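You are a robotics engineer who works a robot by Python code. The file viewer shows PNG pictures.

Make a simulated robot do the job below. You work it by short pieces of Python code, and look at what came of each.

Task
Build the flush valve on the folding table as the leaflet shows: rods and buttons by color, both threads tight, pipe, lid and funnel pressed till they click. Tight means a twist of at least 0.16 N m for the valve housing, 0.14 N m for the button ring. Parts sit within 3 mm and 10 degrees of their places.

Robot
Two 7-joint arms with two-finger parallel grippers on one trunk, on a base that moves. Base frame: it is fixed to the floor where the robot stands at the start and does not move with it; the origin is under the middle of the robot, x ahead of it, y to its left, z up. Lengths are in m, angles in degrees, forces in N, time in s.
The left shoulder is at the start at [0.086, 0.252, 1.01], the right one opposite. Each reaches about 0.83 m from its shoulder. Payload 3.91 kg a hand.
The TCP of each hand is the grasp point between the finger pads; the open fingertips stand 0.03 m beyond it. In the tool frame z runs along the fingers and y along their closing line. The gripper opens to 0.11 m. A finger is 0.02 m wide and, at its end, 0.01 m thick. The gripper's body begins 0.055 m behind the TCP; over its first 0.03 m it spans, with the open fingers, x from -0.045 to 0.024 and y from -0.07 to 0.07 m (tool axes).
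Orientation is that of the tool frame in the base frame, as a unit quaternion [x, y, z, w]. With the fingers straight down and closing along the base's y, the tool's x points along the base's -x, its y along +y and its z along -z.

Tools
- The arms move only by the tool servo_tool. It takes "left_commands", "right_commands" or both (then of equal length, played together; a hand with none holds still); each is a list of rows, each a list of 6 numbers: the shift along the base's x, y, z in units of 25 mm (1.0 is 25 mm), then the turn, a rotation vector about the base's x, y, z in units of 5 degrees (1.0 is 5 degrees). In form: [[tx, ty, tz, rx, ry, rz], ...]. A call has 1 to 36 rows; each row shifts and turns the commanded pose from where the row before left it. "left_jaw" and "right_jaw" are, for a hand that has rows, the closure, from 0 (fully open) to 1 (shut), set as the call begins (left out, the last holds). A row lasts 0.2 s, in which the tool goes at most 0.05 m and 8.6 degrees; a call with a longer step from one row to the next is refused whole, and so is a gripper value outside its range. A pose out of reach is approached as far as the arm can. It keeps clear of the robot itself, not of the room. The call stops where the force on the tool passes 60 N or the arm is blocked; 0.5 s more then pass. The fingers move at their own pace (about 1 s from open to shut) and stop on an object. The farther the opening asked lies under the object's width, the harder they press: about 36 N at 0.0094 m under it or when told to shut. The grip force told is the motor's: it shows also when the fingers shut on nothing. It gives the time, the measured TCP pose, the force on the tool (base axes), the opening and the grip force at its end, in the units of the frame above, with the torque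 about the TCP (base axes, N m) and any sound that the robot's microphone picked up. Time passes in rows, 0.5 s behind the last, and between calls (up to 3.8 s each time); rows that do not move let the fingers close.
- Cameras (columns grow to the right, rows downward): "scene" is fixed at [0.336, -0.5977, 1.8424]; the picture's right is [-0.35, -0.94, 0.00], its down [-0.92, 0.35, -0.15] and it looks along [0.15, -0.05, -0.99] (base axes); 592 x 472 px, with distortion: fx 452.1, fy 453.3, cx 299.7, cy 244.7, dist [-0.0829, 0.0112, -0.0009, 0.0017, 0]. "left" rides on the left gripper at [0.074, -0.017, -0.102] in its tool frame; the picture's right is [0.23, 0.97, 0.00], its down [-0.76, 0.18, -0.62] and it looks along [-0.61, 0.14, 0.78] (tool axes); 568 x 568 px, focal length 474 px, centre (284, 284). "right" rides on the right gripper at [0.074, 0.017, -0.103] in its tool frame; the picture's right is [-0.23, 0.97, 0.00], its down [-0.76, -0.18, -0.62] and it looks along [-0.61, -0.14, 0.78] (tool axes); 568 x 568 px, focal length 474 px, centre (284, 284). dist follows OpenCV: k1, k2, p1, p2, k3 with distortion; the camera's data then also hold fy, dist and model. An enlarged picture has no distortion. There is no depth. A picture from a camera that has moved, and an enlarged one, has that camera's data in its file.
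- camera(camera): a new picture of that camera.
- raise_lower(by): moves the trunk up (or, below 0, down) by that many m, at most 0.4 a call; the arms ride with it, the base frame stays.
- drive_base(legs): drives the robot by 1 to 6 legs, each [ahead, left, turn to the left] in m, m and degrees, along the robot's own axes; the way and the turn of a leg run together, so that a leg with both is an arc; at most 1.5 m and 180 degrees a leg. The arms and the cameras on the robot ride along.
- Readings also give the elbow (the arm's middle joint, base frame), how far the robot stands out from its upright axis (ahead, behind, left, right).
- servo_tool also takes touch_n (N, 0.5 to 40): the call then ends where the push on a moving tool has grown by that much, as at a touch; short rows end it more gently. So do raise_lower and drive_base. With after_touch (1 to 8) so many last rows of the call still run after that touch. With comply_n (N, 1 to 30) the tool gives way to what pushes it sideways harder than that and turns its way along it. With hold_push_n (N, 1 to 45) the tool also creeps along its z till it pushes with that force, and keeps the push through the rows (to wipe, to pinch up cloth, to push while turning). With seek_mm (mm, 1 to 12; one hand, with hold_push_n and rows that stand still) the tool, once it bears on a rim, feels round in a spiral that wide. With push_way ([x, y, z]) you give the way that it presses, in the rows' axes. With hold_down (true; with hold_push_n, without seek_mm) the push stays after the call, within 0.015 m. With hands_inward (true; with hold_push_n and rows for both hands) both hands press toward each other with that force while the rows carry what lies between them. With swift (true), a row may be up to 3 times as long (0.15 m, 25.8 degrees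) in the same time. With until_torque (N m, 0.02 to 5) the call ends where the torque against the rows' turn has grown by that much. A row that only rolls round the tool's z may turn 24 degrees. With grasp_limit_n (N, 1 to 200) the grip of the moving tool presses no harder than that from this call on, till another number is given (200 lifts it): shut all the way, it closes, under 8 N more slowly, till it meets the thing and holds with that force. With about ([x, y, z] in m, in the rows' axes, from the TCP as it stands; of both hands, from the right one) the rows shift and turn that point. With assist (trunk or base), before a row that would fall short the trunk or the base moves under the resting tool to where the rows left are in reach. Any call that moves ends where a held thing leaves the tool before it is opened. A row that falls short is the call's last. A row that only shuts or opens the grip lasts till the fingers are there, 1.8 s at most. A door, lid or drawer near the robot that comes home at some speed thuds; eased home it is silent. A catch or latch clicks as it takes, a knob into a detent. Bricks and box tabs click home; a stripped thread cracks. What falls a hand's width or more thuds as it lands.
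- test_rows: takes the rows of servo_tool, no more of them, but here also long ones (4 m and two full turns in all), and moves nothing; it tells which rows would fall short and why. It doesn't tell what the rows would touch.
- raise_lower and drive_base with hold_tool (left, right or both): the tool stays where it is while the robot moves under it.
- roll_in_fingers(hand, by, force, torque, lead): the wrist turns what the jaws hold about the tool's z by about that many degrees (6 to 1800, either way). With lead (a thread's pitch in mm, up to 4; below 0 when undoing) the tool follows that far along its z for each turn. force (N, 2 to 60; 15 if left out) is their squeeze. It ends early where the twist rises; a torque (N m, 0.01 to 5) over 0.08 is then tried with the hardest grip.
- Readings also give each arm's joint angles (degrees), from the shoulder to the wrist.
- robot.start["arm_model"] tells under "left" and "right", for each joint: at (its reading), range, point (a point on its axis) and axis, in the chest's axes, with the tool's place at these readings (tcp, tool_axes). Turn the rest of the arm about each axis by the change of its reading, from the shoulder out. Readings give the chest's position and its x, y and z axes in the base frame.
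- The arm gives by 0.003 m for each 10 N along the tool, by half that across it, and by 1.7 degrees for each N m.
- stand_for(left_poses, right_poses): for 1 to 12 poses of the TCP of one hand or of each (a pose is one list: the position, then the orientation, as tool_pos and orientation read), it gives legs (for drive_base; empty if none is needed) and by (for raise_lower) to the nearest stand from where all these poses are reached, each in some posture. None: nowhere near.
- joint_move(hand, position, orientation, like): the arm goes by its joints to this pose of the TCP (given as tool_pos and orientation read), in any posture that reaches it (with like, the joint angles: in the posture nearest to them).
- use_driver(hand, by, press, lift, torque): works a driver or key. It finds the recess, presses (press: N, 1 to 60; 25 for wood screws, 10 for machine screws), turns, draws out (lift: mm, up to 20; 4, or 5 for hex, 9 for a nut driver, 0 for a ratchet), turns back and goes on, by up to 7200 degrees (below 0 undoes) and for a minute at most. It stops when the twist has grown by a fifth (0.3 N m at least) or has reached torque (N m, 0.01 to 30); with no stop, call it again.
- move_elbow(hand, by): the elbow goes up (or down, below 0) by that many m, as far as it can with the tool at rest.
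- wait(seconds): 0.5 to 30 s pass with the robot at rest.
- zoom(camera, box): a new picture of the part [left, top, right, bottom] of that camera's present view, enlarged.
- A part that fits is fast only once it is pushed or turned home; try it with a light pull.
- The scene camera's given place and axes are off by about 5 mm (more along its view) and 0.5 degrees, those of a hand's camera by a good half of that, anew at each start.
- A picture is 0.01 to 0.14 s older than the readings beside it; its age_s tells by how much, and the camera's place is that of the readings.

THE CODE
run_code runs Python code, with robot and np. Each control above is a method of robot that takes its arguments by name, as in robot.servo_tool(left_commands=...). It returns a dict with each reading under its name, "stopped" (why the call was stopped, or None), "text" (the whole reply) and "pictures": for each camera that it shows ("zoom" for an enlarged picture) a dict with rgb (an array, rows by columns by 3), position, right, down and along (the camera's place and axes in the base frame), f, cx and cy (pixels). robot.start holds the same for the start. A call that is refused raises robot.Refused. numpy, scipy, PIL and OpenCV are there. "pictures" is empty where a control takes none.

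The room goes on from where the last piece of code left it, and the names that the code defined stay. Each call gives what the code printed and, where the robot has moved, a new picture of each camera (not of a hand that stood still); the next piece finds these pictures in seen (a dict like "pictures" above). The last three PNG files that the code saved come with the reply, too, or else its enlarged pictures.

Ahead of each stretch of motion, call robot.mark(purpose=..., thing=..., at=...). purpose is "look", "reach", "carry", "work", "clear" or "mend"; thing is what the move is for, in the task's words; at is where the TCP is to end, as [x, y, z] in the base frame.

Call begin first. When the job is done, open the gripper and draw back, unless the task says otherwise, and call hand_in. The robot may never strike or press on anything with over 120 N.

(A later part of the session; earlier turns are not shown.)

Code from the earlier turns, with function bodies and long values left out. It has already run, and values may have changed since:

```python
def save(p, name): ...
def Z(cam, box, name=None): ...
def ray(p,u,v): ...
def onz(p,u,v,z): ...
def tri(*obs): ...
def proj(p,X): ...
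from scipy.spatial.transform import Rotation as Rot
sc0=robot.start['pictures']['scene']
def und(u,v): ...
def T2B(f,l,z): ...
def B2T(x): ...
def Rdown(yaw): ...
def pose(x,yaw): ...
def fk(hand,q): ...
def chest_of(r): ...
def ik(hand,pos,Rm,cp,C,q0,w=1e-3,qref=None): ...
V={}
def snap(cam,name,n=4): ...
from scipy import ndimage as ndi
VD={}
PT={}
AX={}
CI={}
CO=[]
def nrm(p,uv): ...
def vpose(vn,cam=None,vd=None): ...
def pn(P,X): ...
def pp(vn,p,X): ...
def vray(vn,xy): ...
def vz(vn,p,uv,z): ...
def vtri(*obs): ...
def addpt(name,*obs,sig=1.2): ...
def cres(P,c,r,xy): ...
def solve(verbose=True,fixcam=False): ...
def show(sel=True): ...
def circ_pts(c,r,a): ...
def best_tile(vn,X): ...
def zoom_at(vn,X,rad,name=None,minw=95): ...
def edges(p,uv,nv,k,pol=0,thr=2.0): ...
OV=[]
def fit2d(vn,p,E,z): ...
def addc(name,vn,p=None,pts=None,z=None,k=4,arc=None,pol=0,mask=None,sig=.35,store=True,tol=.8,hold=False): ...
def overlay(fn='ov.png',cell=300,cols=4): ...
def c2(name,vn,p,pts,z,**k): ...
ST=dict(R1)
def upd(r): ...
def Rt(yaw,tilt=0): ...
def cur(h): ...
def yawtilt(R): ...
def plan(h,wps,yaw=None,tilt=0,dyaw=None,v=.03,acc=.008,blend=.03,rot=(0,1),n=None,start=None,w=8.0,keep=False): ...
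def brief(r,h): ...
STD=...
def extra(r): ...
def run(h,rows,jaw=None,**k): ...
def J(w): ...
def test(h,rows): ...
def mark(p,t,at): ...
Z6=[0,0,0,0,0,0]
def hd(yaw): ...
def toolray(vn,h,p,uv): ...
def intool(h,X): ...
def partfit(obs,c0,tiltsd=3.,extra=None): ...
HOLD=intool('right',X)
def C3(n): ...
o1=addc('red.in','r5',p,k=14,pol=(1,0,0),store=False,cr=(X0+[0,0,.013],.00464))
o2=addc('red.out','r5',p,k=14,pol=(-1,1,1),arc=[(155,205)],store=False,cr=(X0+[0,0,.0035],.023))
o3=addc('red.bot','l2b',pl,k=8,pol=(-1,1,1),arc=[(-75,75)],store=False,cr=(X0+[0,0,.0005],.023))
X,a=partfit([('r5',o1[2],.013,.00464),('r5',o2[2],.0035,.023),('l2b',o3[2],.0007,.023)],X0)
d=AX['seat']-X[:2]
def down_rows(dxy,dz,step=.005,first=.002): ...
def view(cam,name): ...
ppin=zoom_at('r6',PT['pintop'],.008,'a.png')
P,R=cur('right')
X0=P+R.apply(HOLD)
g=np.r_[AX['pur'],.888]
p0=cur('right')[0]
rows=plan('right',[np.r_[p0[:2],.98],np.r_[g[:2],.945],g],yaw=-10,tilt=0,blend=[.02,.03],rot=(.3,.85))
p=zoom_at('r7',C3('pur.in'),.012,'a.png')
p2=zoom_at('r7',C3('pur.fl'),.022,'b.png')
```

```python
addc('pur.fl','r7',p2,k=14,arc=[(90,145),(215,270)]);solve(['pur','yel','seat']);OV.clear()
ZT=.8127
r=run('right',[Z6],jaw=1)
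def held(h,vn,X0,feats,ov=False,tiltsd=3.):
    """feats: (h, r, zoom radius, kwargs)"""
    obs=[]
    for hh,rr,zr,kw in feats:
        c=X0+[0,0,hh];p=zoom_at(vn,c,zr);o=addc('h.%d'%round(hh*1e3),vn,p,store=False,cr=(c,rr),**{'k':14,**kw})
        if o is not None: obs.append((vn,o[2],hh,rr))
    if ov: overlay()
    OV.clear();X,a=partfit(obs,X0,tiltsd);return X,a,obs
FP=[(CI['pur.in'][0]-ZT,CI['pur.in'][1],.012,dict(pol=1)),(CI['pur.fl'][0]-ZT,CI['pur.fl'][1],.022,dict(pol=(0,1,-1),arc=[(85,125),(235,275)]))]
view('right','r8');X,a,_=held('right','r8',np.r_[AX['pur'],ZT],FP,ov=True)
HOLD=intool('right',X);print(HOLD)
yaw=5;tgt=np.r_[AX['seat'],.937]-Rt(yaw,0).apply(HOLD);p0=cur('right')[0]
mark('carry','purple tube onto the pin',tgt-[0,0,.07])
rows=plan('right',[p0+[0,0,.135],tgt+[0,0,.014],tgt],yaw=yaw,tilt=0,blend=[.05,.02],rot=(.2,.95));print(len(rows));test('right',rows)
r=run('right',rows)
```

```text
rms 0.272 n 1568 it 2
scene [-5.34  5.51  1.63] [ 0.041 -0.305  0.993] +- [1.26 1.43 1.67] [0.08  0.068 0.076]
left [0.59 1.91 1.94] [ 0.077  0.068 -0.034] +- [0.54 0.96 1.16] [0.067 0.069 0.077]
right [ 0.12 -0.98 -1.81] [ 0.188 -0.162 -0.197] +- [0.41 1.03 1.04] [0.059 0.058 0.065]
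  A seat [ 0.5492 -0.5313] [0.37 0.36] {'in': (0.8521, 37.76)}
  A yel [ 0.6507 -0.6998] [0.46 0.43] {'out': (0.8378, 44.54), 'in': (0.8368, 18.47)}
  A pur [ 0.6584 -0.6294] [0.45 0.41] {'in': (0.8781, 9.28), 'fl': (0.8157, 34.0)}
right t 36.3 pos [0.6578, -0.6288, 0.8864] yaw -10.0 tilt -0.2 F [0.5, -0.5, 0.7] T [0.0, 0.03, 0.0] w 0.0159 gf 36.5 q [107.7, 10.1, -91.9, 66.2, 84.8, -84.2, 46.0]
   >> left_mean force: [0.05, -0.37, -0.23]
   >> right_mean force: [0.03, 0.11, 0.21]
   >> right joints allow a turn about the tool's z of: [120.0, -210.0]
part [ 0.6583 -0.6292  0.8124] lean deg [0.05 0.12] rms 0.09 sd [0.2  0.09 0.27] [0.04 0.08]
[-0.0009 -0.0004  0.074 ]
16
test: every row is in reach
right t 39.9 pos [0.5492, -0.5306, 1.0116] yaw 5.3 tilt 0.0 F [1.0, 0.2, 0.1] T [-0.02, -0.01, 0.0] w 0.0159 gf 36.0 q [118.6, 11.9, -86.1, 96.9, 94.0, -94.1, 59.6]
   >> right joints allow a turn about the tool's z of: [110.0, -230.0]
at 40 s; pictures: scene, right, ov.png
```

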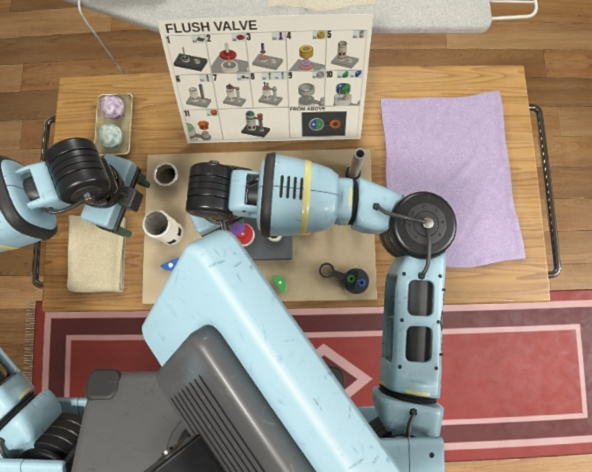

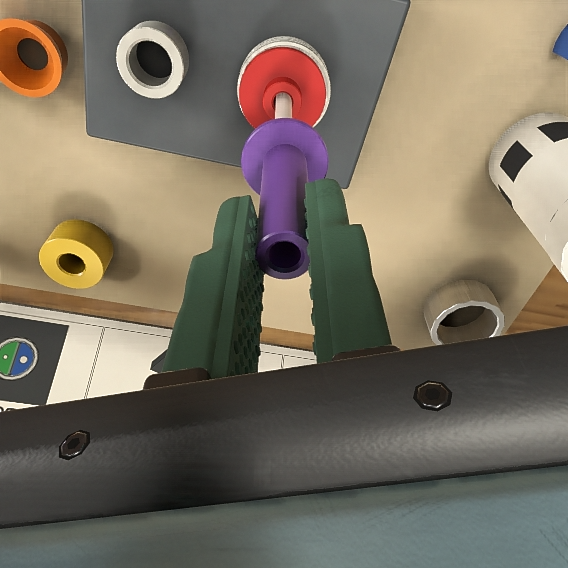

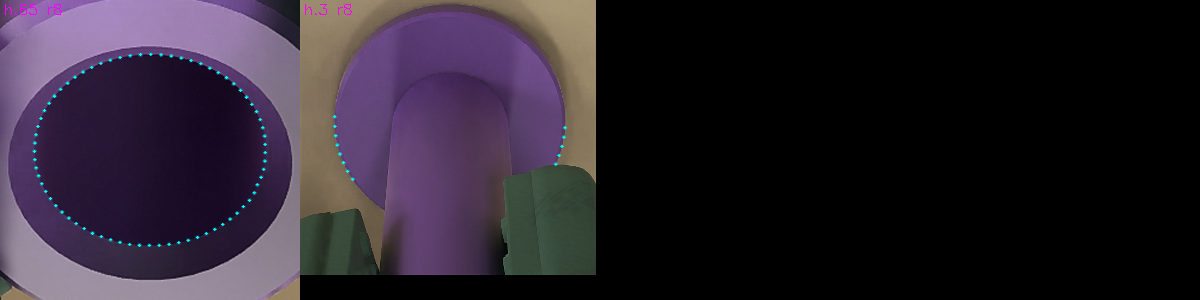

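```python
LM={'sock.out':(.022,dict(k=12,pol=-1,arc=[(90,270)])),'yel.in':(.028,dict(k=7,pol=1)),'yel.out':(.028,dict(k=9,arc=[(95,265)])),'fun.out':(.026,dict(k=9,pol=(-1,0,1),arc=[(80,280)])),'bd.dot':(.012,dict(k=9,pol=-1)),'gd.dot':(.012,dict(k=7,pol=(-1,0,-1)))}
def loc(h,vn,names,ov=None):
    if vn not in V: view(h,vn)
    for n in names:
        rad,kw=LM[n];p=zoom_at(vn,C3(n),rad);addc(n,vn,p,**kw)
    if ov: overlay(ov)
    OV.clear();solve(False);print('view delta',(VD[vn][:3]*1e3).round(2),np.degrees(VD[vn][3:]).round(2))
def tcpv(h,vn):
    P,R=cur(h);d=VD.get(vn,np.zeros(6));c=np.array(V[vn]['full']['position']);dR=Rot.from_rotvec(d[3:]);return c+d[:3]+dR.apply(P-c),dR*R
loc('right','r9',['sock.out','yel.in','yel.out','fun.out'],'a.png')
P,R=tcpv('right','r9');X0=P+R.apply(HOLD);print(X0)
X,a,_=held('right','r9',X0,[FP[0],(FP[1][0],FP[1][1],.022,dict(pol=(0,1,-1),arc=[(80,115),(245,280)]))],ov=True)
d=AX['seat']-(X[:2]+X0[:2])/2;print(d*1e3)
assert np.abs(d).max()<.003 and np.abs(X-X0).max()<.001
rows=down_rows(d,X[2]-.867-.003)+[[0,0,-.08,0,0,0]]*4
r=run('right',rows,touch_n=6)
print((cur('right')[0]+cur('right')[1].apply(HOLD)))
```

```text
few fun.out r9
rms 1.119 n 1646 it 6
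scene [-5.33  5.24  1.37] [ 0.026 -0.299  0.986] +- [1.26 1.42 1.62] [0.079 0.068 0.075]
left [0.54 2.23 1.7 ] [ 0.078  0.065 -0.044] +- [0.54 0.94 1.13] [0.067 0.069 0.076]
right [ 0.04 -0.54 -2.13] [ 0.19  -0.173 -0.219] +- [0.4  0.99 1.02] [0.057 0.057 0.064]
  high yel.out l1 0.7
  high yel.in r9 8.91
  high yel.out r9 0.86
view delta [ 0.68 -0.12  0.56] [-0.05 -0.04  0.02]
[ 0.5509 -0.531   0.9383]
part [ 0.5385 -0.5294  0.9519] lean deg [ 1.16 -0.04] rms 3.88 sd [0.2  0.03 0.29] [0.03 0.05]
[ 4.365  -1.1647]
Traceback (most recent call last):
  File "code33", line 14, in <module>
    assert np.abs(d).max()<.003 and np.abs(X-X0).max()<.001
           ^^^^^^^^^^^^^^^^^^^^^^^^^^^^^^^^^^^^^^^^^^^^^^^^
AssertionError
at 40 s; pictures: a.png, ov.png
```

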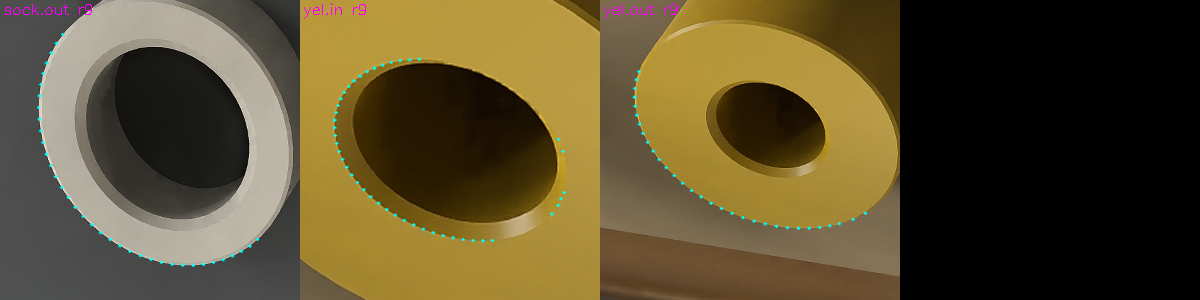

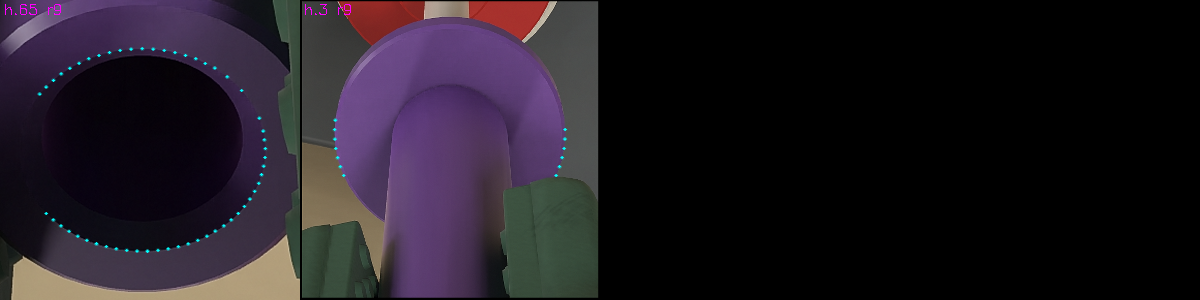

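```python
s2=open('ba2.py').read()
s2=s2.replace("    for kk in (k,min(k,2)):\n","    for it_,kk in enumerate((k,min(k,2))):\n")
s2=s2.replace("        E,ok=edges(p,uv,nv,kk,pol)\n","""        if it_==0 and pts is None and not free:
            uv=uv+shiftfind(p,uv,nv,kk,pol,mask);kk=max(3,tol*1.5)
        E,ok=edges(p,uv,nv,kk,pol,thr)
""").replace("tol=.8,cr=None):","tol=.8,cr=None,free=False,thr=1.2):")
s2+='''
def shiftfind(p,uv,nv,k,pol,mask):
    im=ndi.gaussian_filter(p['rgb'].astype(float),(1.2,1.2,0));gy,gx=np.gradient(im,axis=(0,1));h,w=im.shape[:2]
    if mask is not None: m=mask(uv);uv,nv=uv[m],nv[m]
    g=np.arange(-k,k+.1,1);Sh=np.array([(x,y) for x in g for y in g]);Q=uv[None]+Sh[:,None]-.5
    G=np.stack([ndi.map_coordinates(gx[...,c],[Q[...,1],Q[...,0]],order=1)*nv[:,0]+ndi.map_coordinates(gy[...,c],[Q[...,1],Q[...,0]],order=1)*nv[:,1] for c in range(3)],-1)
    s=np.linalg.norm(G,axis=2) if np.isscalar(pol) and pol==0 else (G.sum(2)*pol/1.73 if np.isscalar(pol) else G@np.array(pol,float)/np.linalg.norm(pol))
    return Sh[np.sqrt(np.clip(s,0,25)).sum(1).argmax()]
'''
open('ba3.py','w').write(s2);exec(s2)
def drop(vn,n=None): CO[:]=[o for o in CO if not(o[1]==vn and (n is None or o[0]==n))]
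drop('r9');VD.pop('r9');solve(False)
LM['fun.out']=(.026,dict(k=12,pol=(-1,0,1),arc=[(80,280)]))
loc('right','r9',['sock.out','yel.in','yel.out','fun.out'],'a.png')
P,R=tcpv('right','r9');X0=P+R.apply(HOLD);print(X0)
X,a,_=held('right','r9',X0,[FP[0],(FP[1][0],FP[1][1],.022,dict(pol=(0,1,-1),arc=[(80,115),(245,280)]))],ov=True)
d=AX['seat']-(X[:2]+X0[:2])/2;print(d*1e3)
assert np.abs(d).max()<.003 and np.abs(X-X0).max()<.0012
rows=down_rows(d,X[2]-.867-.003)+[[0,0,-.08,0,0,0]]*4
r=run('right',rows,touch_n=6)
print((cur('right')[0]+cur('right')[1].apply(HOLD)))
```

```text
rms 0.272 n 1568 it 1
scene [-5.34  5.51  1.6 ] [ 0.041 -0.305  0.993] +- [1.26 1.43 1.67] [0.08  0.068 0.076]
left [0.59 1.93 1.91] [ 0.076  0.068 -0.033] +- [0.54 0.96 1.16] [0.067 0.069 0.077]
right [ 0.12 -0.95 -1.84] [ 0.188 -0.162 -0.197] +- [0.41 1.03 1.04] [0.059 0.058 0.065]
rms 1.119 n 1670 it 6
scene [-5.37  5.3   1.38] [ 0.03  -0.297  0.986] +- [1.26 1.41 1.62] [0.079 0.068 0.075]
left [0.57 2.21 1.7 ] [ 0.073  0.061 -0.043] +- [0.54 0.94 1.13] [0.067 0.069 0.076]
right [ 0.04 -0.53 -2.15] [ 0.189 -0.173 -0.215] +- [0.4  0.99 1.02] [0.057 0.057 0.064]
  high yel.in r9 8.98
  high yel.out r9 0.81
view delta [ 0.68 -0.12  0.63] [-0.04 -0.04  0.02]
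[ 0.5509 -0.531   0.9383]
part [ 0.5384 -0.5294  0.9521] lean deg [ 1.15 -0.06] rms 3.77 sd [0.2  0.03 0.29] [0.03 0.05]
[ 4.4032 -1.1793]
Traceback (most recent call last):
  File "code34", line 24, in <module>
    assert np.abs(d).max()<.003 and np.abs(X-X0).max()<.0012
           ^^^^^^^^^^^^^^^^^^^^^^^^^^^^^^^^^^^^^^^^^^^^^^^^^
AssertionError
at 40 s; pictures: a.png, ov.png
```

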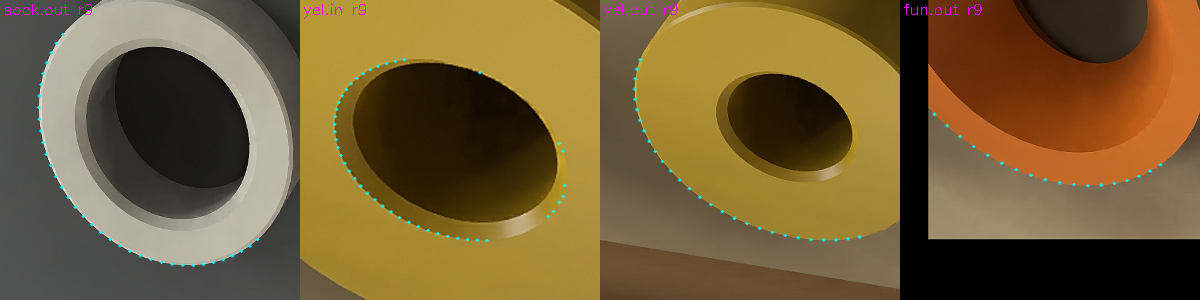

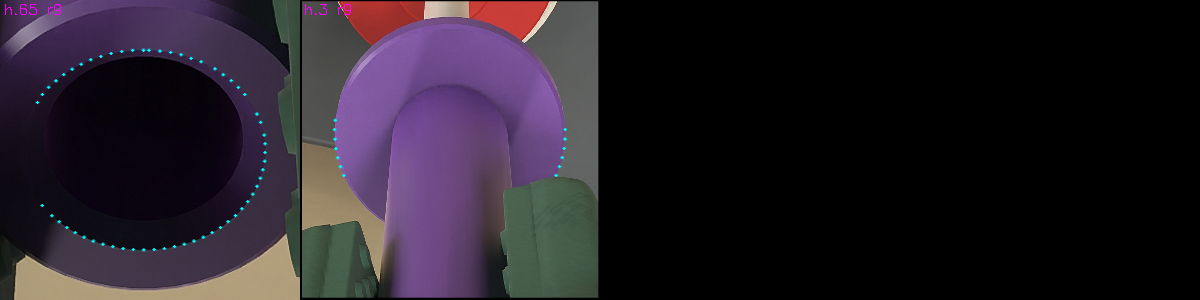

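```python
drop('r9','yel.in');solve(False);print(VD['r9'])
P,R=tcpv('right','r9');X0=P+R.apply(HOLD);print(X0)
X,a,_=held('right','r9',X0,[(FP[0][0],FP[0][1],.012,dict(pol=1,k=2,thr=.4)),(FP[1][0],FP[1][1],.022,dict(pol=(0,1,-1),k=3,arc=[(80,115),(245,280)]))],ov=True)
d=AX['seat']-(X[:2]+X0[:2])/2;print(d*1e3)
assert np.abs(d).max()<.003 and np.abs(X-X0).max()<.0012
rows=down_rows(d,X[2]-.867-.003)+[[0,0,-.08,0,0,0]]*4
r=run('right',rows,touch_n=6)
print((cur('right')[0]+cur('right')[1].apply(HOLD)))
```

```text
rms 0.277 n 1646 it 1
scene [-5.34  5.41  1.39] [ 0.036 -0.3    0.99 ] +- [1.26 1.42 1.62] [0.079 0.068 0.075]
left [0.54 2.17 1.67] [ 0.067  0.066 -0.036] +- [0.54 0.94 1.13] [0.067 0.069 0.076]
right [ 0.06 -0.56 -2.22] [ 0.17  -0.175 -0.204] +- [0.4  0.99 1.02] [0.057 0.057 0.064]
  high yel.out l1 0.73
[ 0.0006 -0.0001  0.0008 -0.0007 -0.0009 -0.0002]
[ 0.5509 -0.531   0.9385]
part [ 0.5495 -0.5309  0.9377] lean deg [ 1.46 -0.22] rms 0.57 sd [0.2  0.04 0.22] [0.03 0.1 ]
[-1.1212 -0.4075]
Traceback (most recent call last):
  File "code35", line 5, in <module>
    assert np.abs(d).max()<.003 and np.abs(X-X0).max()<.0012
           ^^^^^^^^^^^^^^^^^^^^^^^^^^^^^^^^^^^^^^^^^^^^^^^^^
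AssertionError
at 40 s; pictures: ov.png
```

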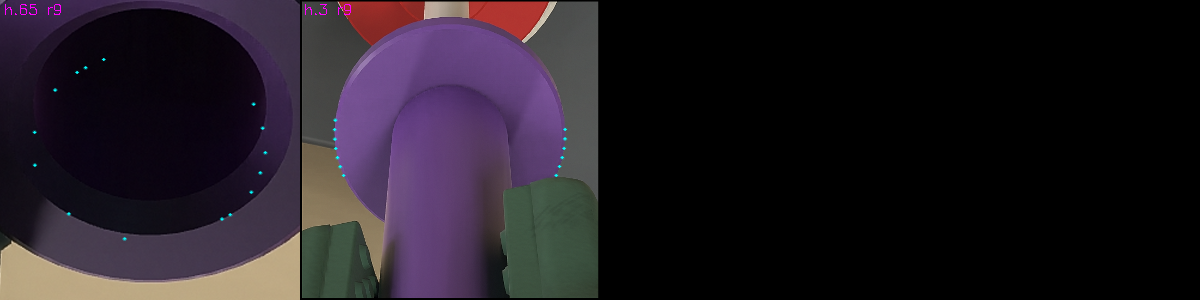

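```python
Xp=np.r_[AX['pur'],CI['pur.fl'][0]-FP[1][0]]
oa=addc('h.1','r8',V['r8']['tiles'][0],store=False,cr=(C3('pur.in'),FP[0][1]),k=14,pol=1);ob=addc('h.2','r8',V['r8']['tiles'][1],store=False,cr=(C3('pur.fl'),FP[1][1]),k=14,**FP[1][3])
X8,a8=partfit([('r8',oa[2],*FP[0][:2]),('r8',ob[2],*FP[1][:2])],Xp);OV.clear()
def carry(X,a,v0,v1):
    o0,R0=vpose(v0);o1,R1_=vpose(v1);M=R1_@R0.T;return o1+M@(X-o0),M@a
X,a=carry(X8,a8,'r8','r9');print(X,np.degrees(a[:2]))
oc=addc('h.2','r9',V['r9']['tiles'][-1],store=False,cr=(X+[0,0,FP[1][0]],FP[1][1]),k=8,pol=(0,1,-1),arc=[(80,115),(245,280)]);print(oc[:2]);OV.clear()
d=AX['seat']-X[:2];print(d*1e3)
assert np.abs(d).max()<.003 and np.abs(oc[0][:2]-X[:2]).max()<.001
HOLD=tcpv('right','r9')[1].inv().apply(X-tcpv('right','r9')[0])
rows=down_rows(d,X[2]-.867-.003)+[[0,0,-.08,0,0,0]]*4
r=run('right',rows,touch_n=6)
print((cur('right')[0]+cur('right')[1].apply(HOLD)))
```

```text
part [ 0.6584 -0.6293  0.813 ] lean deg [0.04 0.14] rms 0.09 sd [0.2  0.09 0.27] [0.04 0.08]
[ 0.5498 -0.531   0.9372] [-0.2752  0.1072]
(array([ 0.5498, -0.531 ,  0.9402]), np.float64(0.01698711840957862))
[-0.6824 -0.3188]
right t 44.2 pos [0.5465, -0.5306, 0.9412] yaw 5.3 tilt 0.0 F [0.3, -0.2, 0.3] T [0.01, 0.03, -0.03] w 0.0159 gf 36.0 q [112.9, 12.2, -91.2, 97.6, 87.7, -88.6, 59.9]
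   >> right joints allow a turn about the tool's z of: [110.0, -230.0]
   >> stopped in row 19 (right hand): the force on the tool changed by as much as was asked; the commanded pose now lies on the row's line, as far along as the tool got
[ 0.5463 -0.5308  0.866 ]
at 44 s; pictures: scene, right
```

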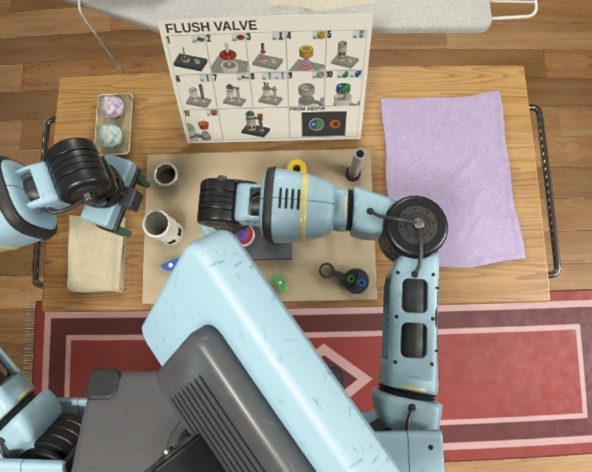

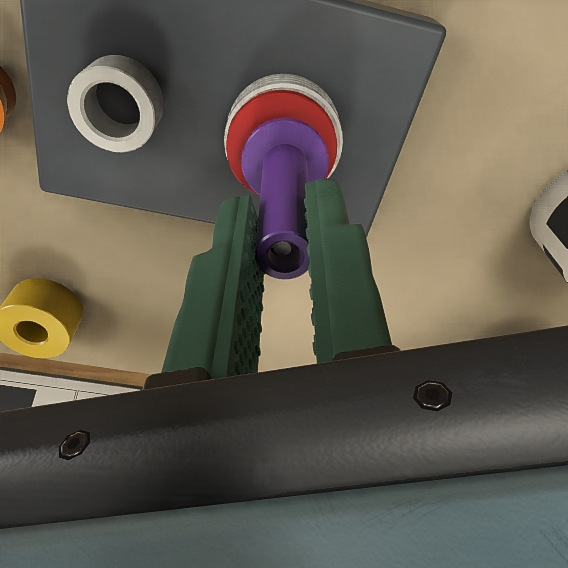

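```python
view('right','r10')
for n in ('sock.out','yel.out'):
    rad,kw=LM[n];p=zoom_at('r10',C3(n),rad*1.2);o=addc(n,'r10',p,store=False,**{**kw,'k':30});print(n,(o[0]-C3(n))*1e3,o[1]*2e3)
view('left','l2c');p=zoom_at('l2c',np.r_[AX['seat'],.88],.05,'a.png')
for n in ('sock.out','bd.dot'):
    rad,kw=LM[n];p=zoom_at('l2c',C3(n),rad*1.2);o=addc(n,'l2c',p,store=False,**{**kw,'k':10});print(n,(o[0]-C3(n))*1e3,o[1]*2e3)
print(V['l2c']['full']['position'],V['l2b']['full']['position'],V['l2']['full']['position'],ST['chest position'])
overlay()
```

```text
sock.out [-0.6156 -0.5114  0.    ] 34.07112393638798
yel.out [ 0.0654 -0.9566  0.    ] 43.99078945231405
sock.out [ 0.626  -0.4221  0.    ] 32.43626940887722
bd.dot [0.0057 0.1303 0.    ] 10.044892647959527
[ 0.6591 -0.3065  1.1722] [ 0.6592 -0.3065  1.1722] [ 0.6592 -0.3066  1.1721] [0.1664, -0.4011, 1.162]
at 44 s; pictures: a.png, ov.png
```

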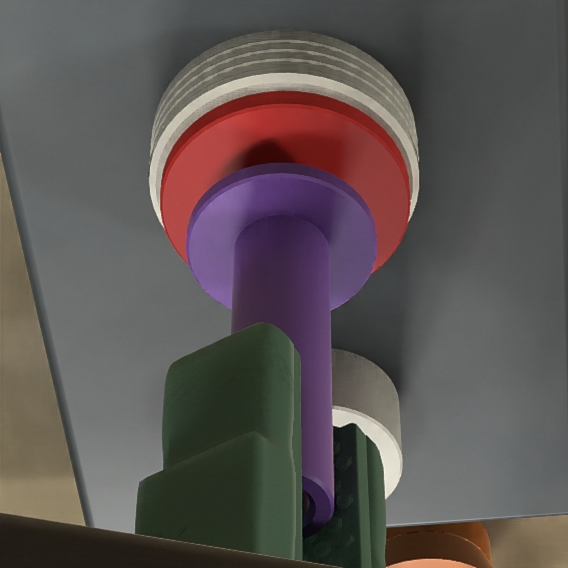

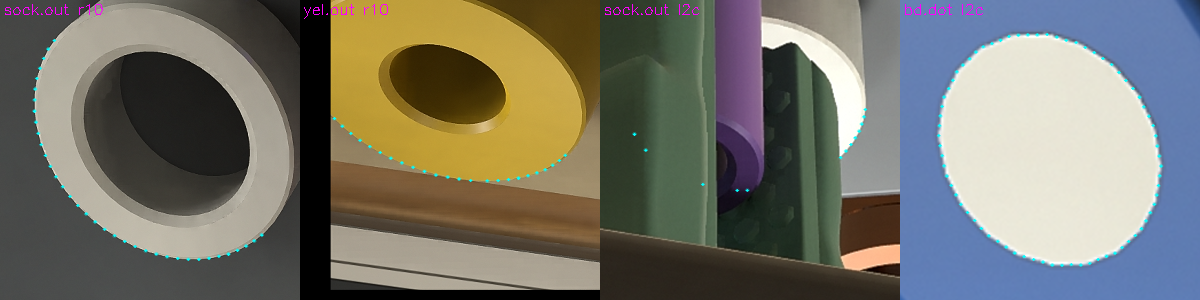

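```python
TC={'r0':[0.3649,-0.4273,1.0788],'r1':[0.3207,-0.9133,1.0783],'r2':[0.5305,-0.7628,0.9805],'r3':[0.5448,-0.773,0.8488],'r4':[0.5454,-0.7738,0.8484],'r5':[0.5416,-0.5298,0.973],'r6':[0.5423,-0.532,0.924],'r7':[0.6578,-0.6289,0.8865],'r8':[0.6578,-0.6288,0.8864],'r9':[0.5492,-0.5306,1.0116],'r10':[0.5465,-0.5306,0.9412],'l0':[0.4236,-0.0838,1.0704],'l1':[0.4953,-0.6117,1.07],'l2':[0.6268,-0.3746,1.0713]}
for v,t in TC.items():
    vpose(v);print(v,(V[v]['R'].T@(np.array(t)-V[v]['full']['position'])*1e3).round(1),(VD.get(v,np.zeros(6))[:3]*1e3).round(1))
print(carry(X8,a8,'r8','r10'))
```

```text
r0 [ -1.1  -4.  126. ] [-0.1 -0.2  0. ]
r1 [ -0.8  -3.3 128. ] [0. 0. 0.]
r2 [  0.1  -4.2 126.9] [ 0.6  0.4 -0.2]
r3 [ -0.6  -5.1 126.3] [-0.6 -0.2 -0.6]
r4 [ -0.1  -4.3 127.5] [0. 0. 0.]
r5 [  2.4  -5.8 126.7] [-0.2  1.4  0.1]
r6 [ -0.   -4.3 127.7] [ 0.1 -0.7 -0.3]
r7 [ -0.1  -4.9 126.9] [-0.1  0.1  0.1]
r8 [ -0.1  -4.9 126.9] [0. 0. 0.]
r9 [  0.1  -2.8 126.3] [ 0.6 -0.1  0.8]
r10 [ -0.   -5.7 126.9] [0. 0. 0.]
l0 [ -0.1  -3.3 127.5] [0. 0. 0.]
l1 [  0.4  -5.2 128.3] [-0.1  0.  -0.3]
l2 [  0.7  -4.2 125.8] [-0.1 -0.1  0.2]
(array([ 0.5482, -0.5312,  0.8683]), array([-0.0042,  0.0037,  1.    ]))
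at 44 s; pictures: none, as the robot has not moved
```

```python
s2=open('ba3.py').read().replace("[.0005]*3","[.00065]*3");open('ba3.py','w').write(s2);exec(s2)
CT=np.array([0,-.0044,.127]);EST={};EV={}
def camtcp(p): return np.array(p['position'])+np.array([p['right'],p['down'],p['along']]).T@CT
def estimate(h,pred=None,pv=None):
    ms=[(np.array(ST[h+'_tool_pos']),.7**2),(camtcp(robot.camera(camera=h)['pictures'][h]),.7**2)]
    if pred is not None: ms.append((pred,pv))
    W=sum(1/v for _,v in ms);EST[h]=sum(x/v for x,v in ms)/W;EV[h]=1/W
def cur(h): return EST[h].copy(),Rot.from_quat(ST[h+'_orientation'])
def run(h,rows,jaw=None,**k):
    a={h+'_commands':rows}
    if jaw is not None: a[h+'_jaw']=float(jaw)
    r=upd(robot.servo_tool(**a,**k));brief(r,h);extra(r);dd=np.array(rows)[:,:3].sum(0)*.025
    if r['stopped'] or 'hold_push_n' in k or 'comply_n' in k or 'about' in k or np.linalg.norm(r[h+'_ft_force'])>3: estimate(h)
    else: estimate(h,EST[h]+dd,EV[h]+min(.3,.05+np.linalg.norm(dd)*3))
    print('   est',EST[h]);return r
def extra(r):
    for l in r['text'].split('\n'):
        if (l.split(':')[0] not in STD or l.startswith('stopped')) and 'joints allow' not in l: print('   >>',l)
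def loc(h,vn,names,ov=None):
    if vn not in V: view(h,vn)
    for n in names:
        rad,kw=LM[n];p=zoom_at(vn,C3(n),rad);addc(n,vn,p,**kw)
    if ov: overlay(ov)
    OV.clear();solve(False);print('view delta',(VD[vn][:3]*1e3).round(2),np.degrees(VD[vn][3:]).round(2))
    EST[h]=camtcp(V[vn]['full'])+VD[vn][:3];EV[h]=.3**2
estimate('right');estimate('left')
mark('clear','purple tube',cur('right')[0]+[0,0,.01])
r=run('right',[Z6,[0,0,.15,0,0,0],[0,0,.25,0,0,0]],jaw=J(.066))
g=np.r_[AX['yel'],.850];p0=cur('right')[0]
mark('reach','yellow float',g)
rows=plan('right',[np.r_[p0[:2],.99],np.r_[g[:2],.915],g],yaw=-10,tilt=0,blend=[.02,.03],rot=(.15,.8));print(len(rows));test('right',rows)
r=run('right',rows)
view('right','r11');p=zoom_at('r11',C3('yel.in')-[0,0,.008],.031,'a.png');print(intool('right',C3('yel.in')))
```

```text
right t 45.6 pos [0.5486, -0.5303, 0.9519] yaw 5.3 tilt 0.0 F [-0.6, 0.1, -0.2] T [0.03, 0.04, 0.01] w 0.0661 gf 0.1 q [113.7, 12.2, -90.3, 97.7, 88.6, -89.4, 59.9]
   est [ 0.5475 -0.5305  0.9518]
16
test: every row is in reach
right t 49.1 pos [0.6514, -0.6992, 0.8502] yaw -9.9 tilt -0.1 F [0.0, -0.4, -0.1] T [0.02, -0.01, -0.02] w 0.0661 gf 0.1 q [105.2, 17.0, -93.2, 65.6, 83.7, -80.6, 38.9]
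   est [ 0.6515 -0.6993  0.8504]
[ 0.0008 -0.0006  0.0131]
at 49 s; pictures: scene, right, a.png
```

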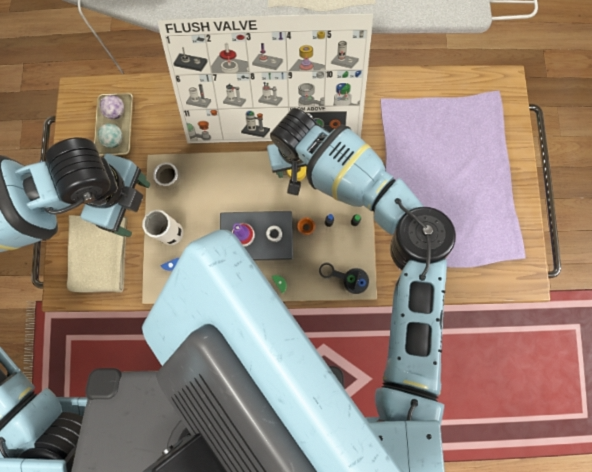

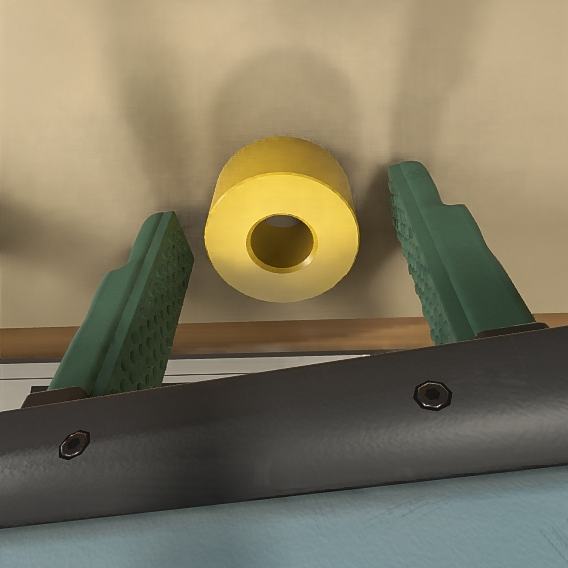

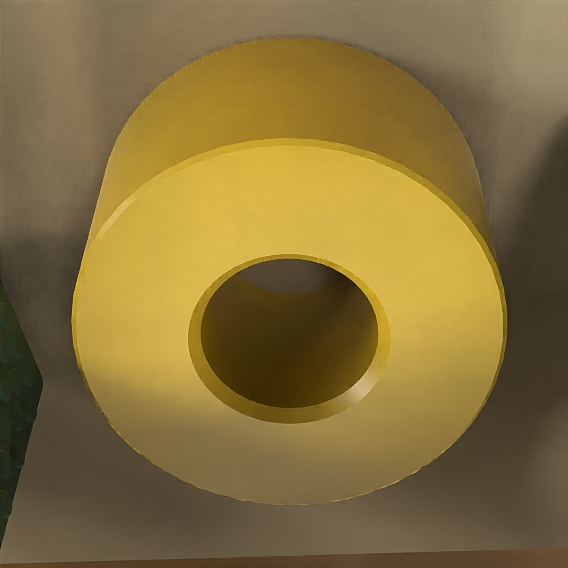

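```python
addc('yel.in','r11',p,[(201,332),(378,332),(290,259),(290,408)],pol=1,k=3);addc('yel.out','r11',p,k=12,pol=(-1,-1,2),arc=[(85,275)])
r=run('right',[Z6],jaw=1)
view('left','l2d');view('scene','s1');V['s1']['full']=sc0
for n in ('sock.out','bd.dot'):
    rad,kw=LM[n];addc(n,'l2d',zoom_at('l2d',C3(n),rad),**kw)
Xt=np.r_[AX['seat'],.9335]
addc('tube.top','l2d',zoom_at('l2d',Xt,.02),cr=(Xt,.0085),k=10,pol=(0,1,-1),arc=[(75,285)]);addc('tube.top','s1',zoom_at('s1',Xt,.02,'a.png'),cr=(Xt,.0085),k=6,pol=(0,1,-1),arc=[(75,285)])
overlay('b.png',cols=6,cell=200);solve(['tube','yel','seat'])
ZT=CI['pur.fl'][0]-.003
FY=[(CI['yel.in'][0]-ZT,CI['yel.in'][1],.016,dict(pol=1)),(CI['yel.out'][0]-ZT,CI['yel.out'][1],.028,dict(pol=(-1,-1,2),arc=[(140,225)]))]
view('right','r12');XH,aH,_=held('right','r12',np.r_[AX['yel'],ZT],FY,ov=True,tiltsd=.5)
```

```text
right t 50.2 pos [0.6513, -0.6991, 0.8501] yaw -10.3 tilt -0.1 F [-0.7, -0.9, -0.2] T [-0.01, 0.0, -0.04] w 0.0423 gf 35.6 q [105.2, 17.0, -93.1, 65.7, 83.6, -80.6, 39.4]
   >> left_mean force: [-0.01, -0.03, -0.28]
   >> right_mean force: [0.06, 0.12, 0.02]
   est [ 0.6513 -0.6991  0.8499]
rms 0.278 n 1809 it 3
scene [-5.15  4.95  2.01] [ 0.018 -0.314  0.962] +- [1.26 1.3  1.79] [0.072 0.067 0.084]
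left [0.36 1.94 2.01] [ 0.057  0.109 -0.047] +- [0.6  0.98 1.21] [0.066 0.07  0.08 ]
right [ 0.04 -0.86 -1.84] [ 0.162 -0.155 -0.219] +- [0.46 1.01 1.09] [0.059 0.062 0.07 ]
  high yel.out l1 0.79
  A seat [ 0.5492 -0.5314] [0.42 0.42] {'in': (0.8524, 37.74)}
  A yel [ 0.6507 -0.6997] [0.5  0.49] {'out': (0.8381, 44.57), 'in': (0.8372, 18.45)}
  A tube [ 0.5491 -0.5307] [0.42 0.43] {'top': (0.9335, 17.01)}
part [ 0.6363 -0.6954  0.8274] lean deg [10.02  1.86] rms 3.7 sd [0.21 0.12 0.26] [0.22 0.17]
at 50 s; pictures: scene, right, a.png, b.png, ov.png
```

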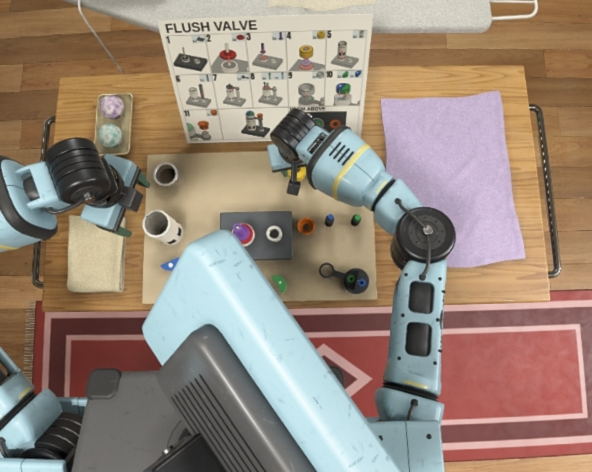

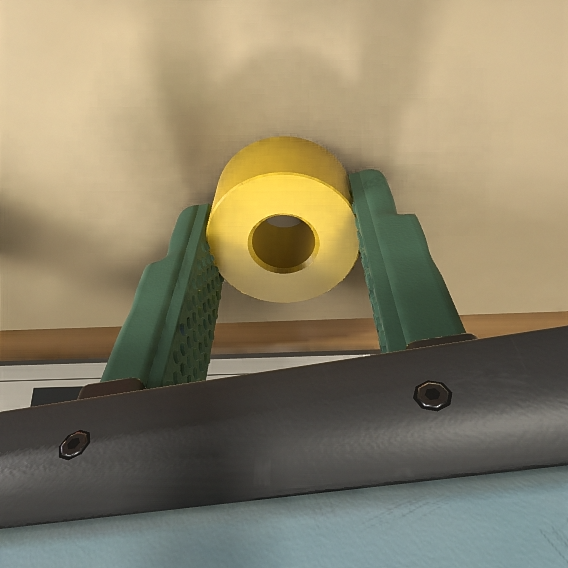

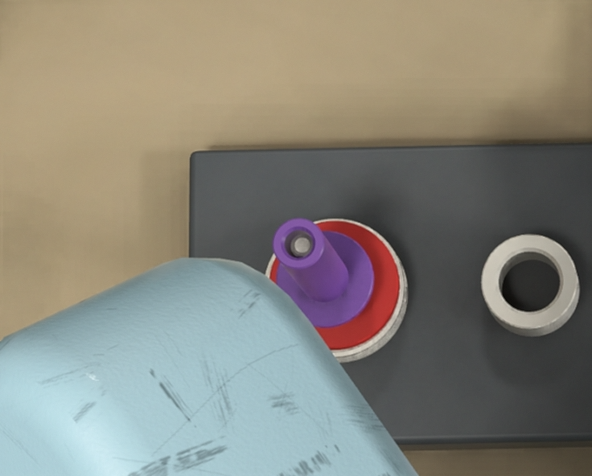

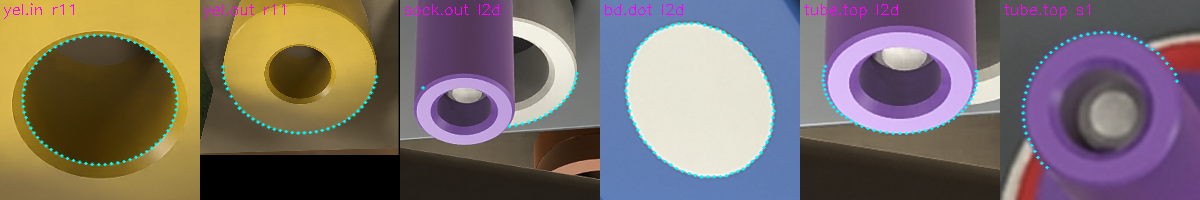

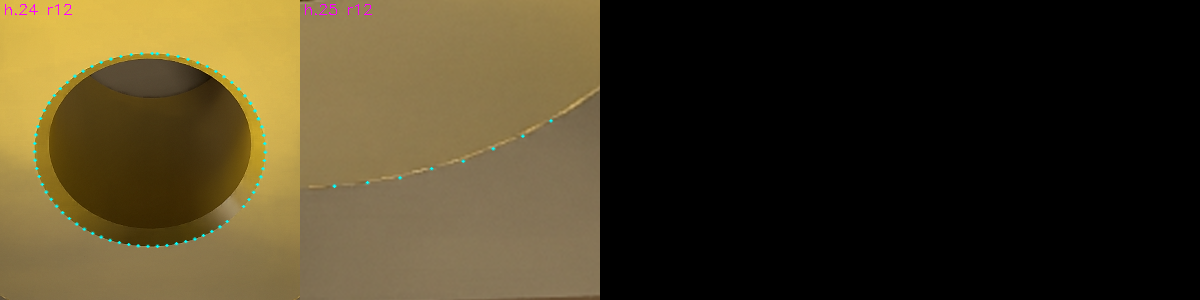

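```python
s2=open('ba3.py').read()
s2=s2.replace("            uv=uv+shiftfind(p,uv,nv,kk,pol,mask);","            kk=int(min(60,mm*1e-3*p['f']/((c-P[0])@P[1][:,2])));uv=uv+shiftfind(p,uv,nv,kk,pol,mask);").replace("free=False,thr=1.2):","free=False,thr=1.2,mm=2.5):")
s2=s2.replace("            if np.isfinite(sc) and","            if pts is None and not free and abs(r1/r-1)>.04: sc+=1e3\n            if np.isfinite(sc) and")
open('ba3.py','w').write(s2);exec(s2)
XH,aH,_=held('right','r12',np.r_[AX['yel'],ZT],FY,ov=True,tiltsd=.5)
def hold_from(h,vn,X):
    o,R=vpose(vn);P=camtcp(V[vn]['full'])+VD.get(vn,np.zeros(6))[:3];return cur(h)[1].inv().apply(X-P)
HOLD=hold_from('right','r12',XH);print(HOLD)
assert np.abs(HOLD-[0,0,.037]).max()<.002
yaw=5;tgt=np.r_[AX['tube'],.943]-Rt(yaw,0).apply(HOLD);p0=cur('right')[0]
mark('carry','yellow float onto the tube',tgt-[0,0,.072])
rows=plan('right',[p0+[0,0,.14],tgt+[0,0,.014],tgt],yaw=yaw,tilt=0,blend=[.06,.02],rot=(.2,.95));print(len(rows))
r=run('right',rows)
loc('right','r13',['sock.out'],'a.png');X,a=carry(XH,aH,'r12','r13');print(X,np.degrees(a[:2]),(AX['tube']-X[:2])*1e3)
```

```text
part [ 0.6495 -0.6985  0.8114] lean deg [ 0.09 -0.17] rms 0.16 sd [0.25 0.13 0.28] [0.19 0.23]
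[ 0.0013 -0.0001  0.0369]
17
right t 53.9 pos [0.5509, -0.5312, 0.9802] yaw 5.0 tilt 0.0 F [0.7, -0.2, 0.0] T [-0.01, 0.0, -0.01] w 0.0423 gf 36.2 q [115.8, 12.3, -88.0, 97.2, 91.1, -91.7, 59.6]
   est [ 0.5503 -0.531   0.98  ]
rms 0.281 n 1839 it 2
scene [-5.1   4.99  1.67] [ 0.018 -0.311  0.957] +- [1.26 1.29 1.77] [0.071 0.067 0.083]
left [0.29 2.06 1.83] [ 0.053  0.11  -0.052] +- [0.6  0.97 1.2 ] [0.066 0.069 0.08 ]
right [-0.07 -0.62 -2.05] [ 0.152 -0.154 -0.226] +- [0.46 0.99 1.08] [0.058 0.061 0.069]
  high yel.out l1 0.78
view delta [ 0.9  -0.38  0.6 ] [-0.01 -0.03  0.01]
[ 0.5495 -0.5317  0.9436] [-0.0104 -0.5278] [-0.4495  0.9832]
at 54 s; pictures: scene, right, ov.png, a.png
```

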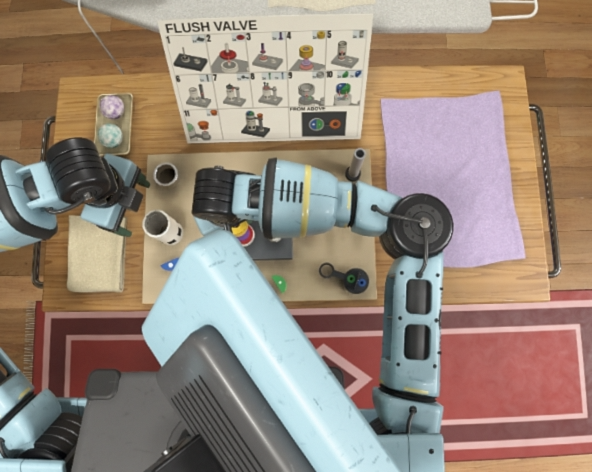

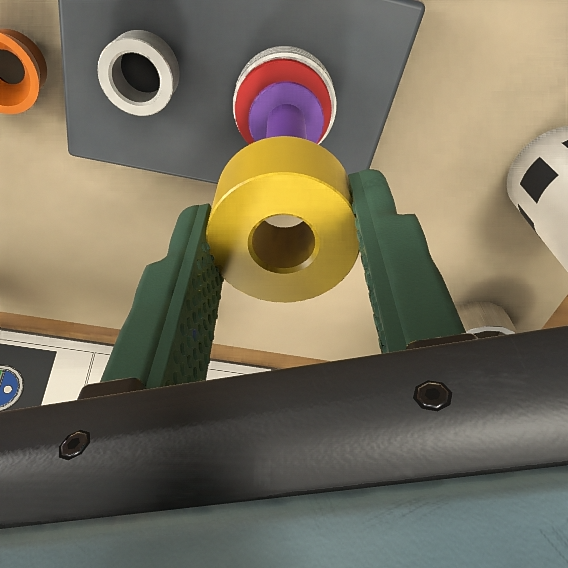

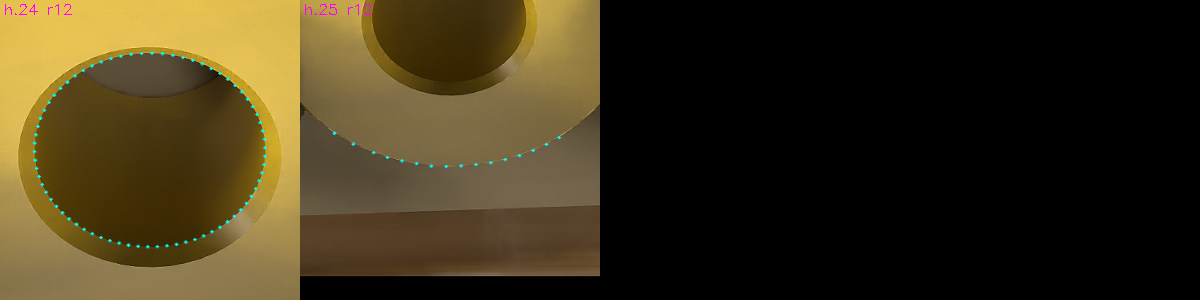

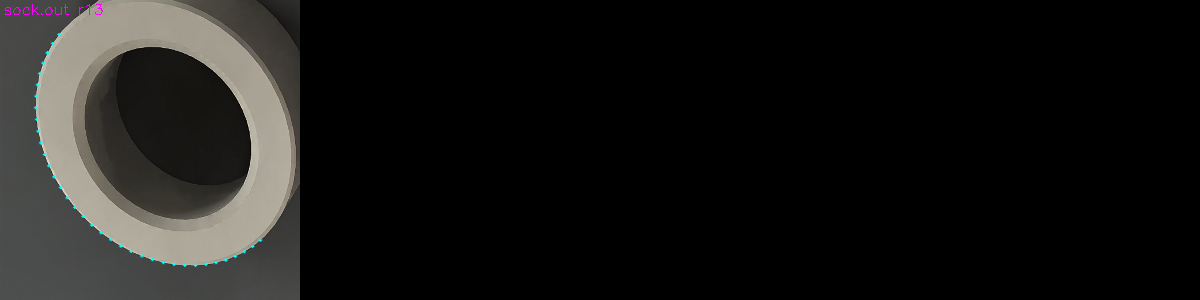

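```python
d=np.array([0,.0007])
rows=down_rows(d,X[2]-.8705-.003)+[[0,0,-.08,0,0,0]]*4
r=run('right',rows,touch_n=6)
print((cur('right')[0]+cur('right')[1].apply(HOLD)))
```

```text
right t 58.1 pos [0.5497, -0.5302, 0.9095] yaw 4.9 tilt 0.3 F [0.1, 0.7, 0.5] T [-0.03, -0.03, 0.0] w 0.0423 gf 35.6 q [109.9, 12.0, -93.4, 96.7, 84.1, -85.9, 59.6]
   >> stopped in row 18 (right hand): the force on the tool changed by as much as was asked; the commanded pose now lies on the row's line, as far along as the tool got
   est [ 0.5504 -0.5312  0.9099]
[ 0.5493 -0.5314  0.873 ]
at 58 s; pictures: scene, right
```

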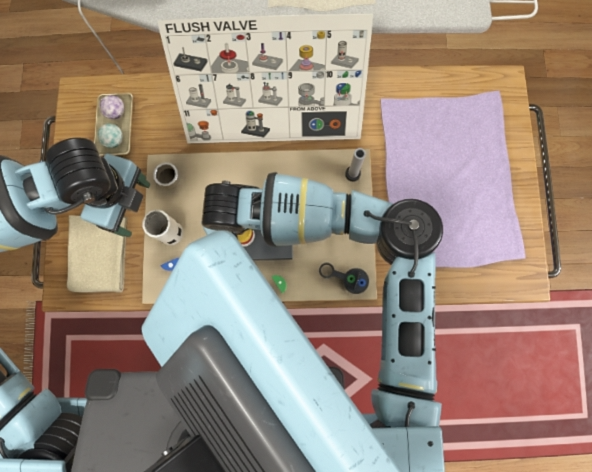

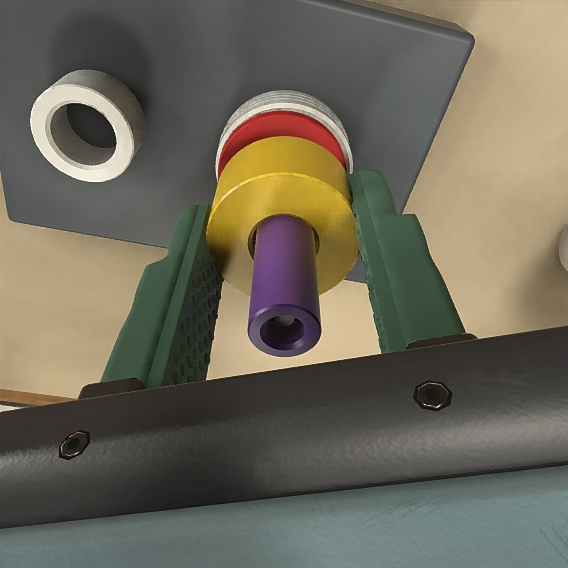

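```python
mark('clear','yellow float',cur('right')[0]+[0,0,.01])
r=run('right',[Z6,[0,0,.15,0,0,0],[0,0,.25,0,0,0]],jaw=J(.062))
g=np.r_[AX['pipe'],1.05];p0=cur('right')[0]
mark('reach','pipe',g)
rows=plan('right',[np.r_[p0[:2],1.01],g],yaw=85,tilt=12,blend=[.035],rot=(.15,1));print(len(rows));test('right',rows)
r=run('right',rows)
g=np.r_[AX['hous'],.924];mark('reach','valve housing',g)
rows=plan('left',[g],dyaw=0,tilt=0,v=.022,acc=.006)
r=run('left',rows)
view('left','l3');view('right','r14')
pa=zoom_at('l3',C3('hous.top'),.04,'a.png');pb=zoom_at('r14',np.r_[AX['seat'],.875],.05,'b.png');print(intool('left',C3('hous.top')))
```

```text
right t 59.3 pos [0.5507, -0.5313, 0.9192] yaw 4.9 tilt 0.3 F [0.2, -0.1, 0.4] T [0.03, 0.01, -0.01] w 0.0623 gf 0.1 q [110.6, 12.2, -92.6, 97.0, 84.9, -86.8, 59.7]
   est [ 0.5502 -0.5311  0.9196]
18
test: every row is in reach
right t 63.3 pos [0.5968, -0.8218, 1.0488] yaw 85.2 tilt 12.0 F [0.3, 0.6, 0.1] T [-0.01, -0.01, -0.01] w 0.0623 gf 0.1 q [116.5, 37.9, -77.7, 73.8, 98.7, -98.4, -67.8]
   est [ 0.5965 -0.8209  1.0495]
left t 66.0 pos [0.6217, -0.3724, 0.9232] yaw -129.2 tilt 0.0 F [-0.6, -0.3, -1.0] T [-0.01, 0.01, 0.02] w 0.0851 gf 0.0 q [121.3, 42.3, -104.9, 112.1, -89.8, 78.3, 140.2]
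   est [ 0.6219 -0.3731  0.9237]
[0.0002 0.0008 0.0018]
at 66 s; pictures: scene, right, left, a.png, b.png
```

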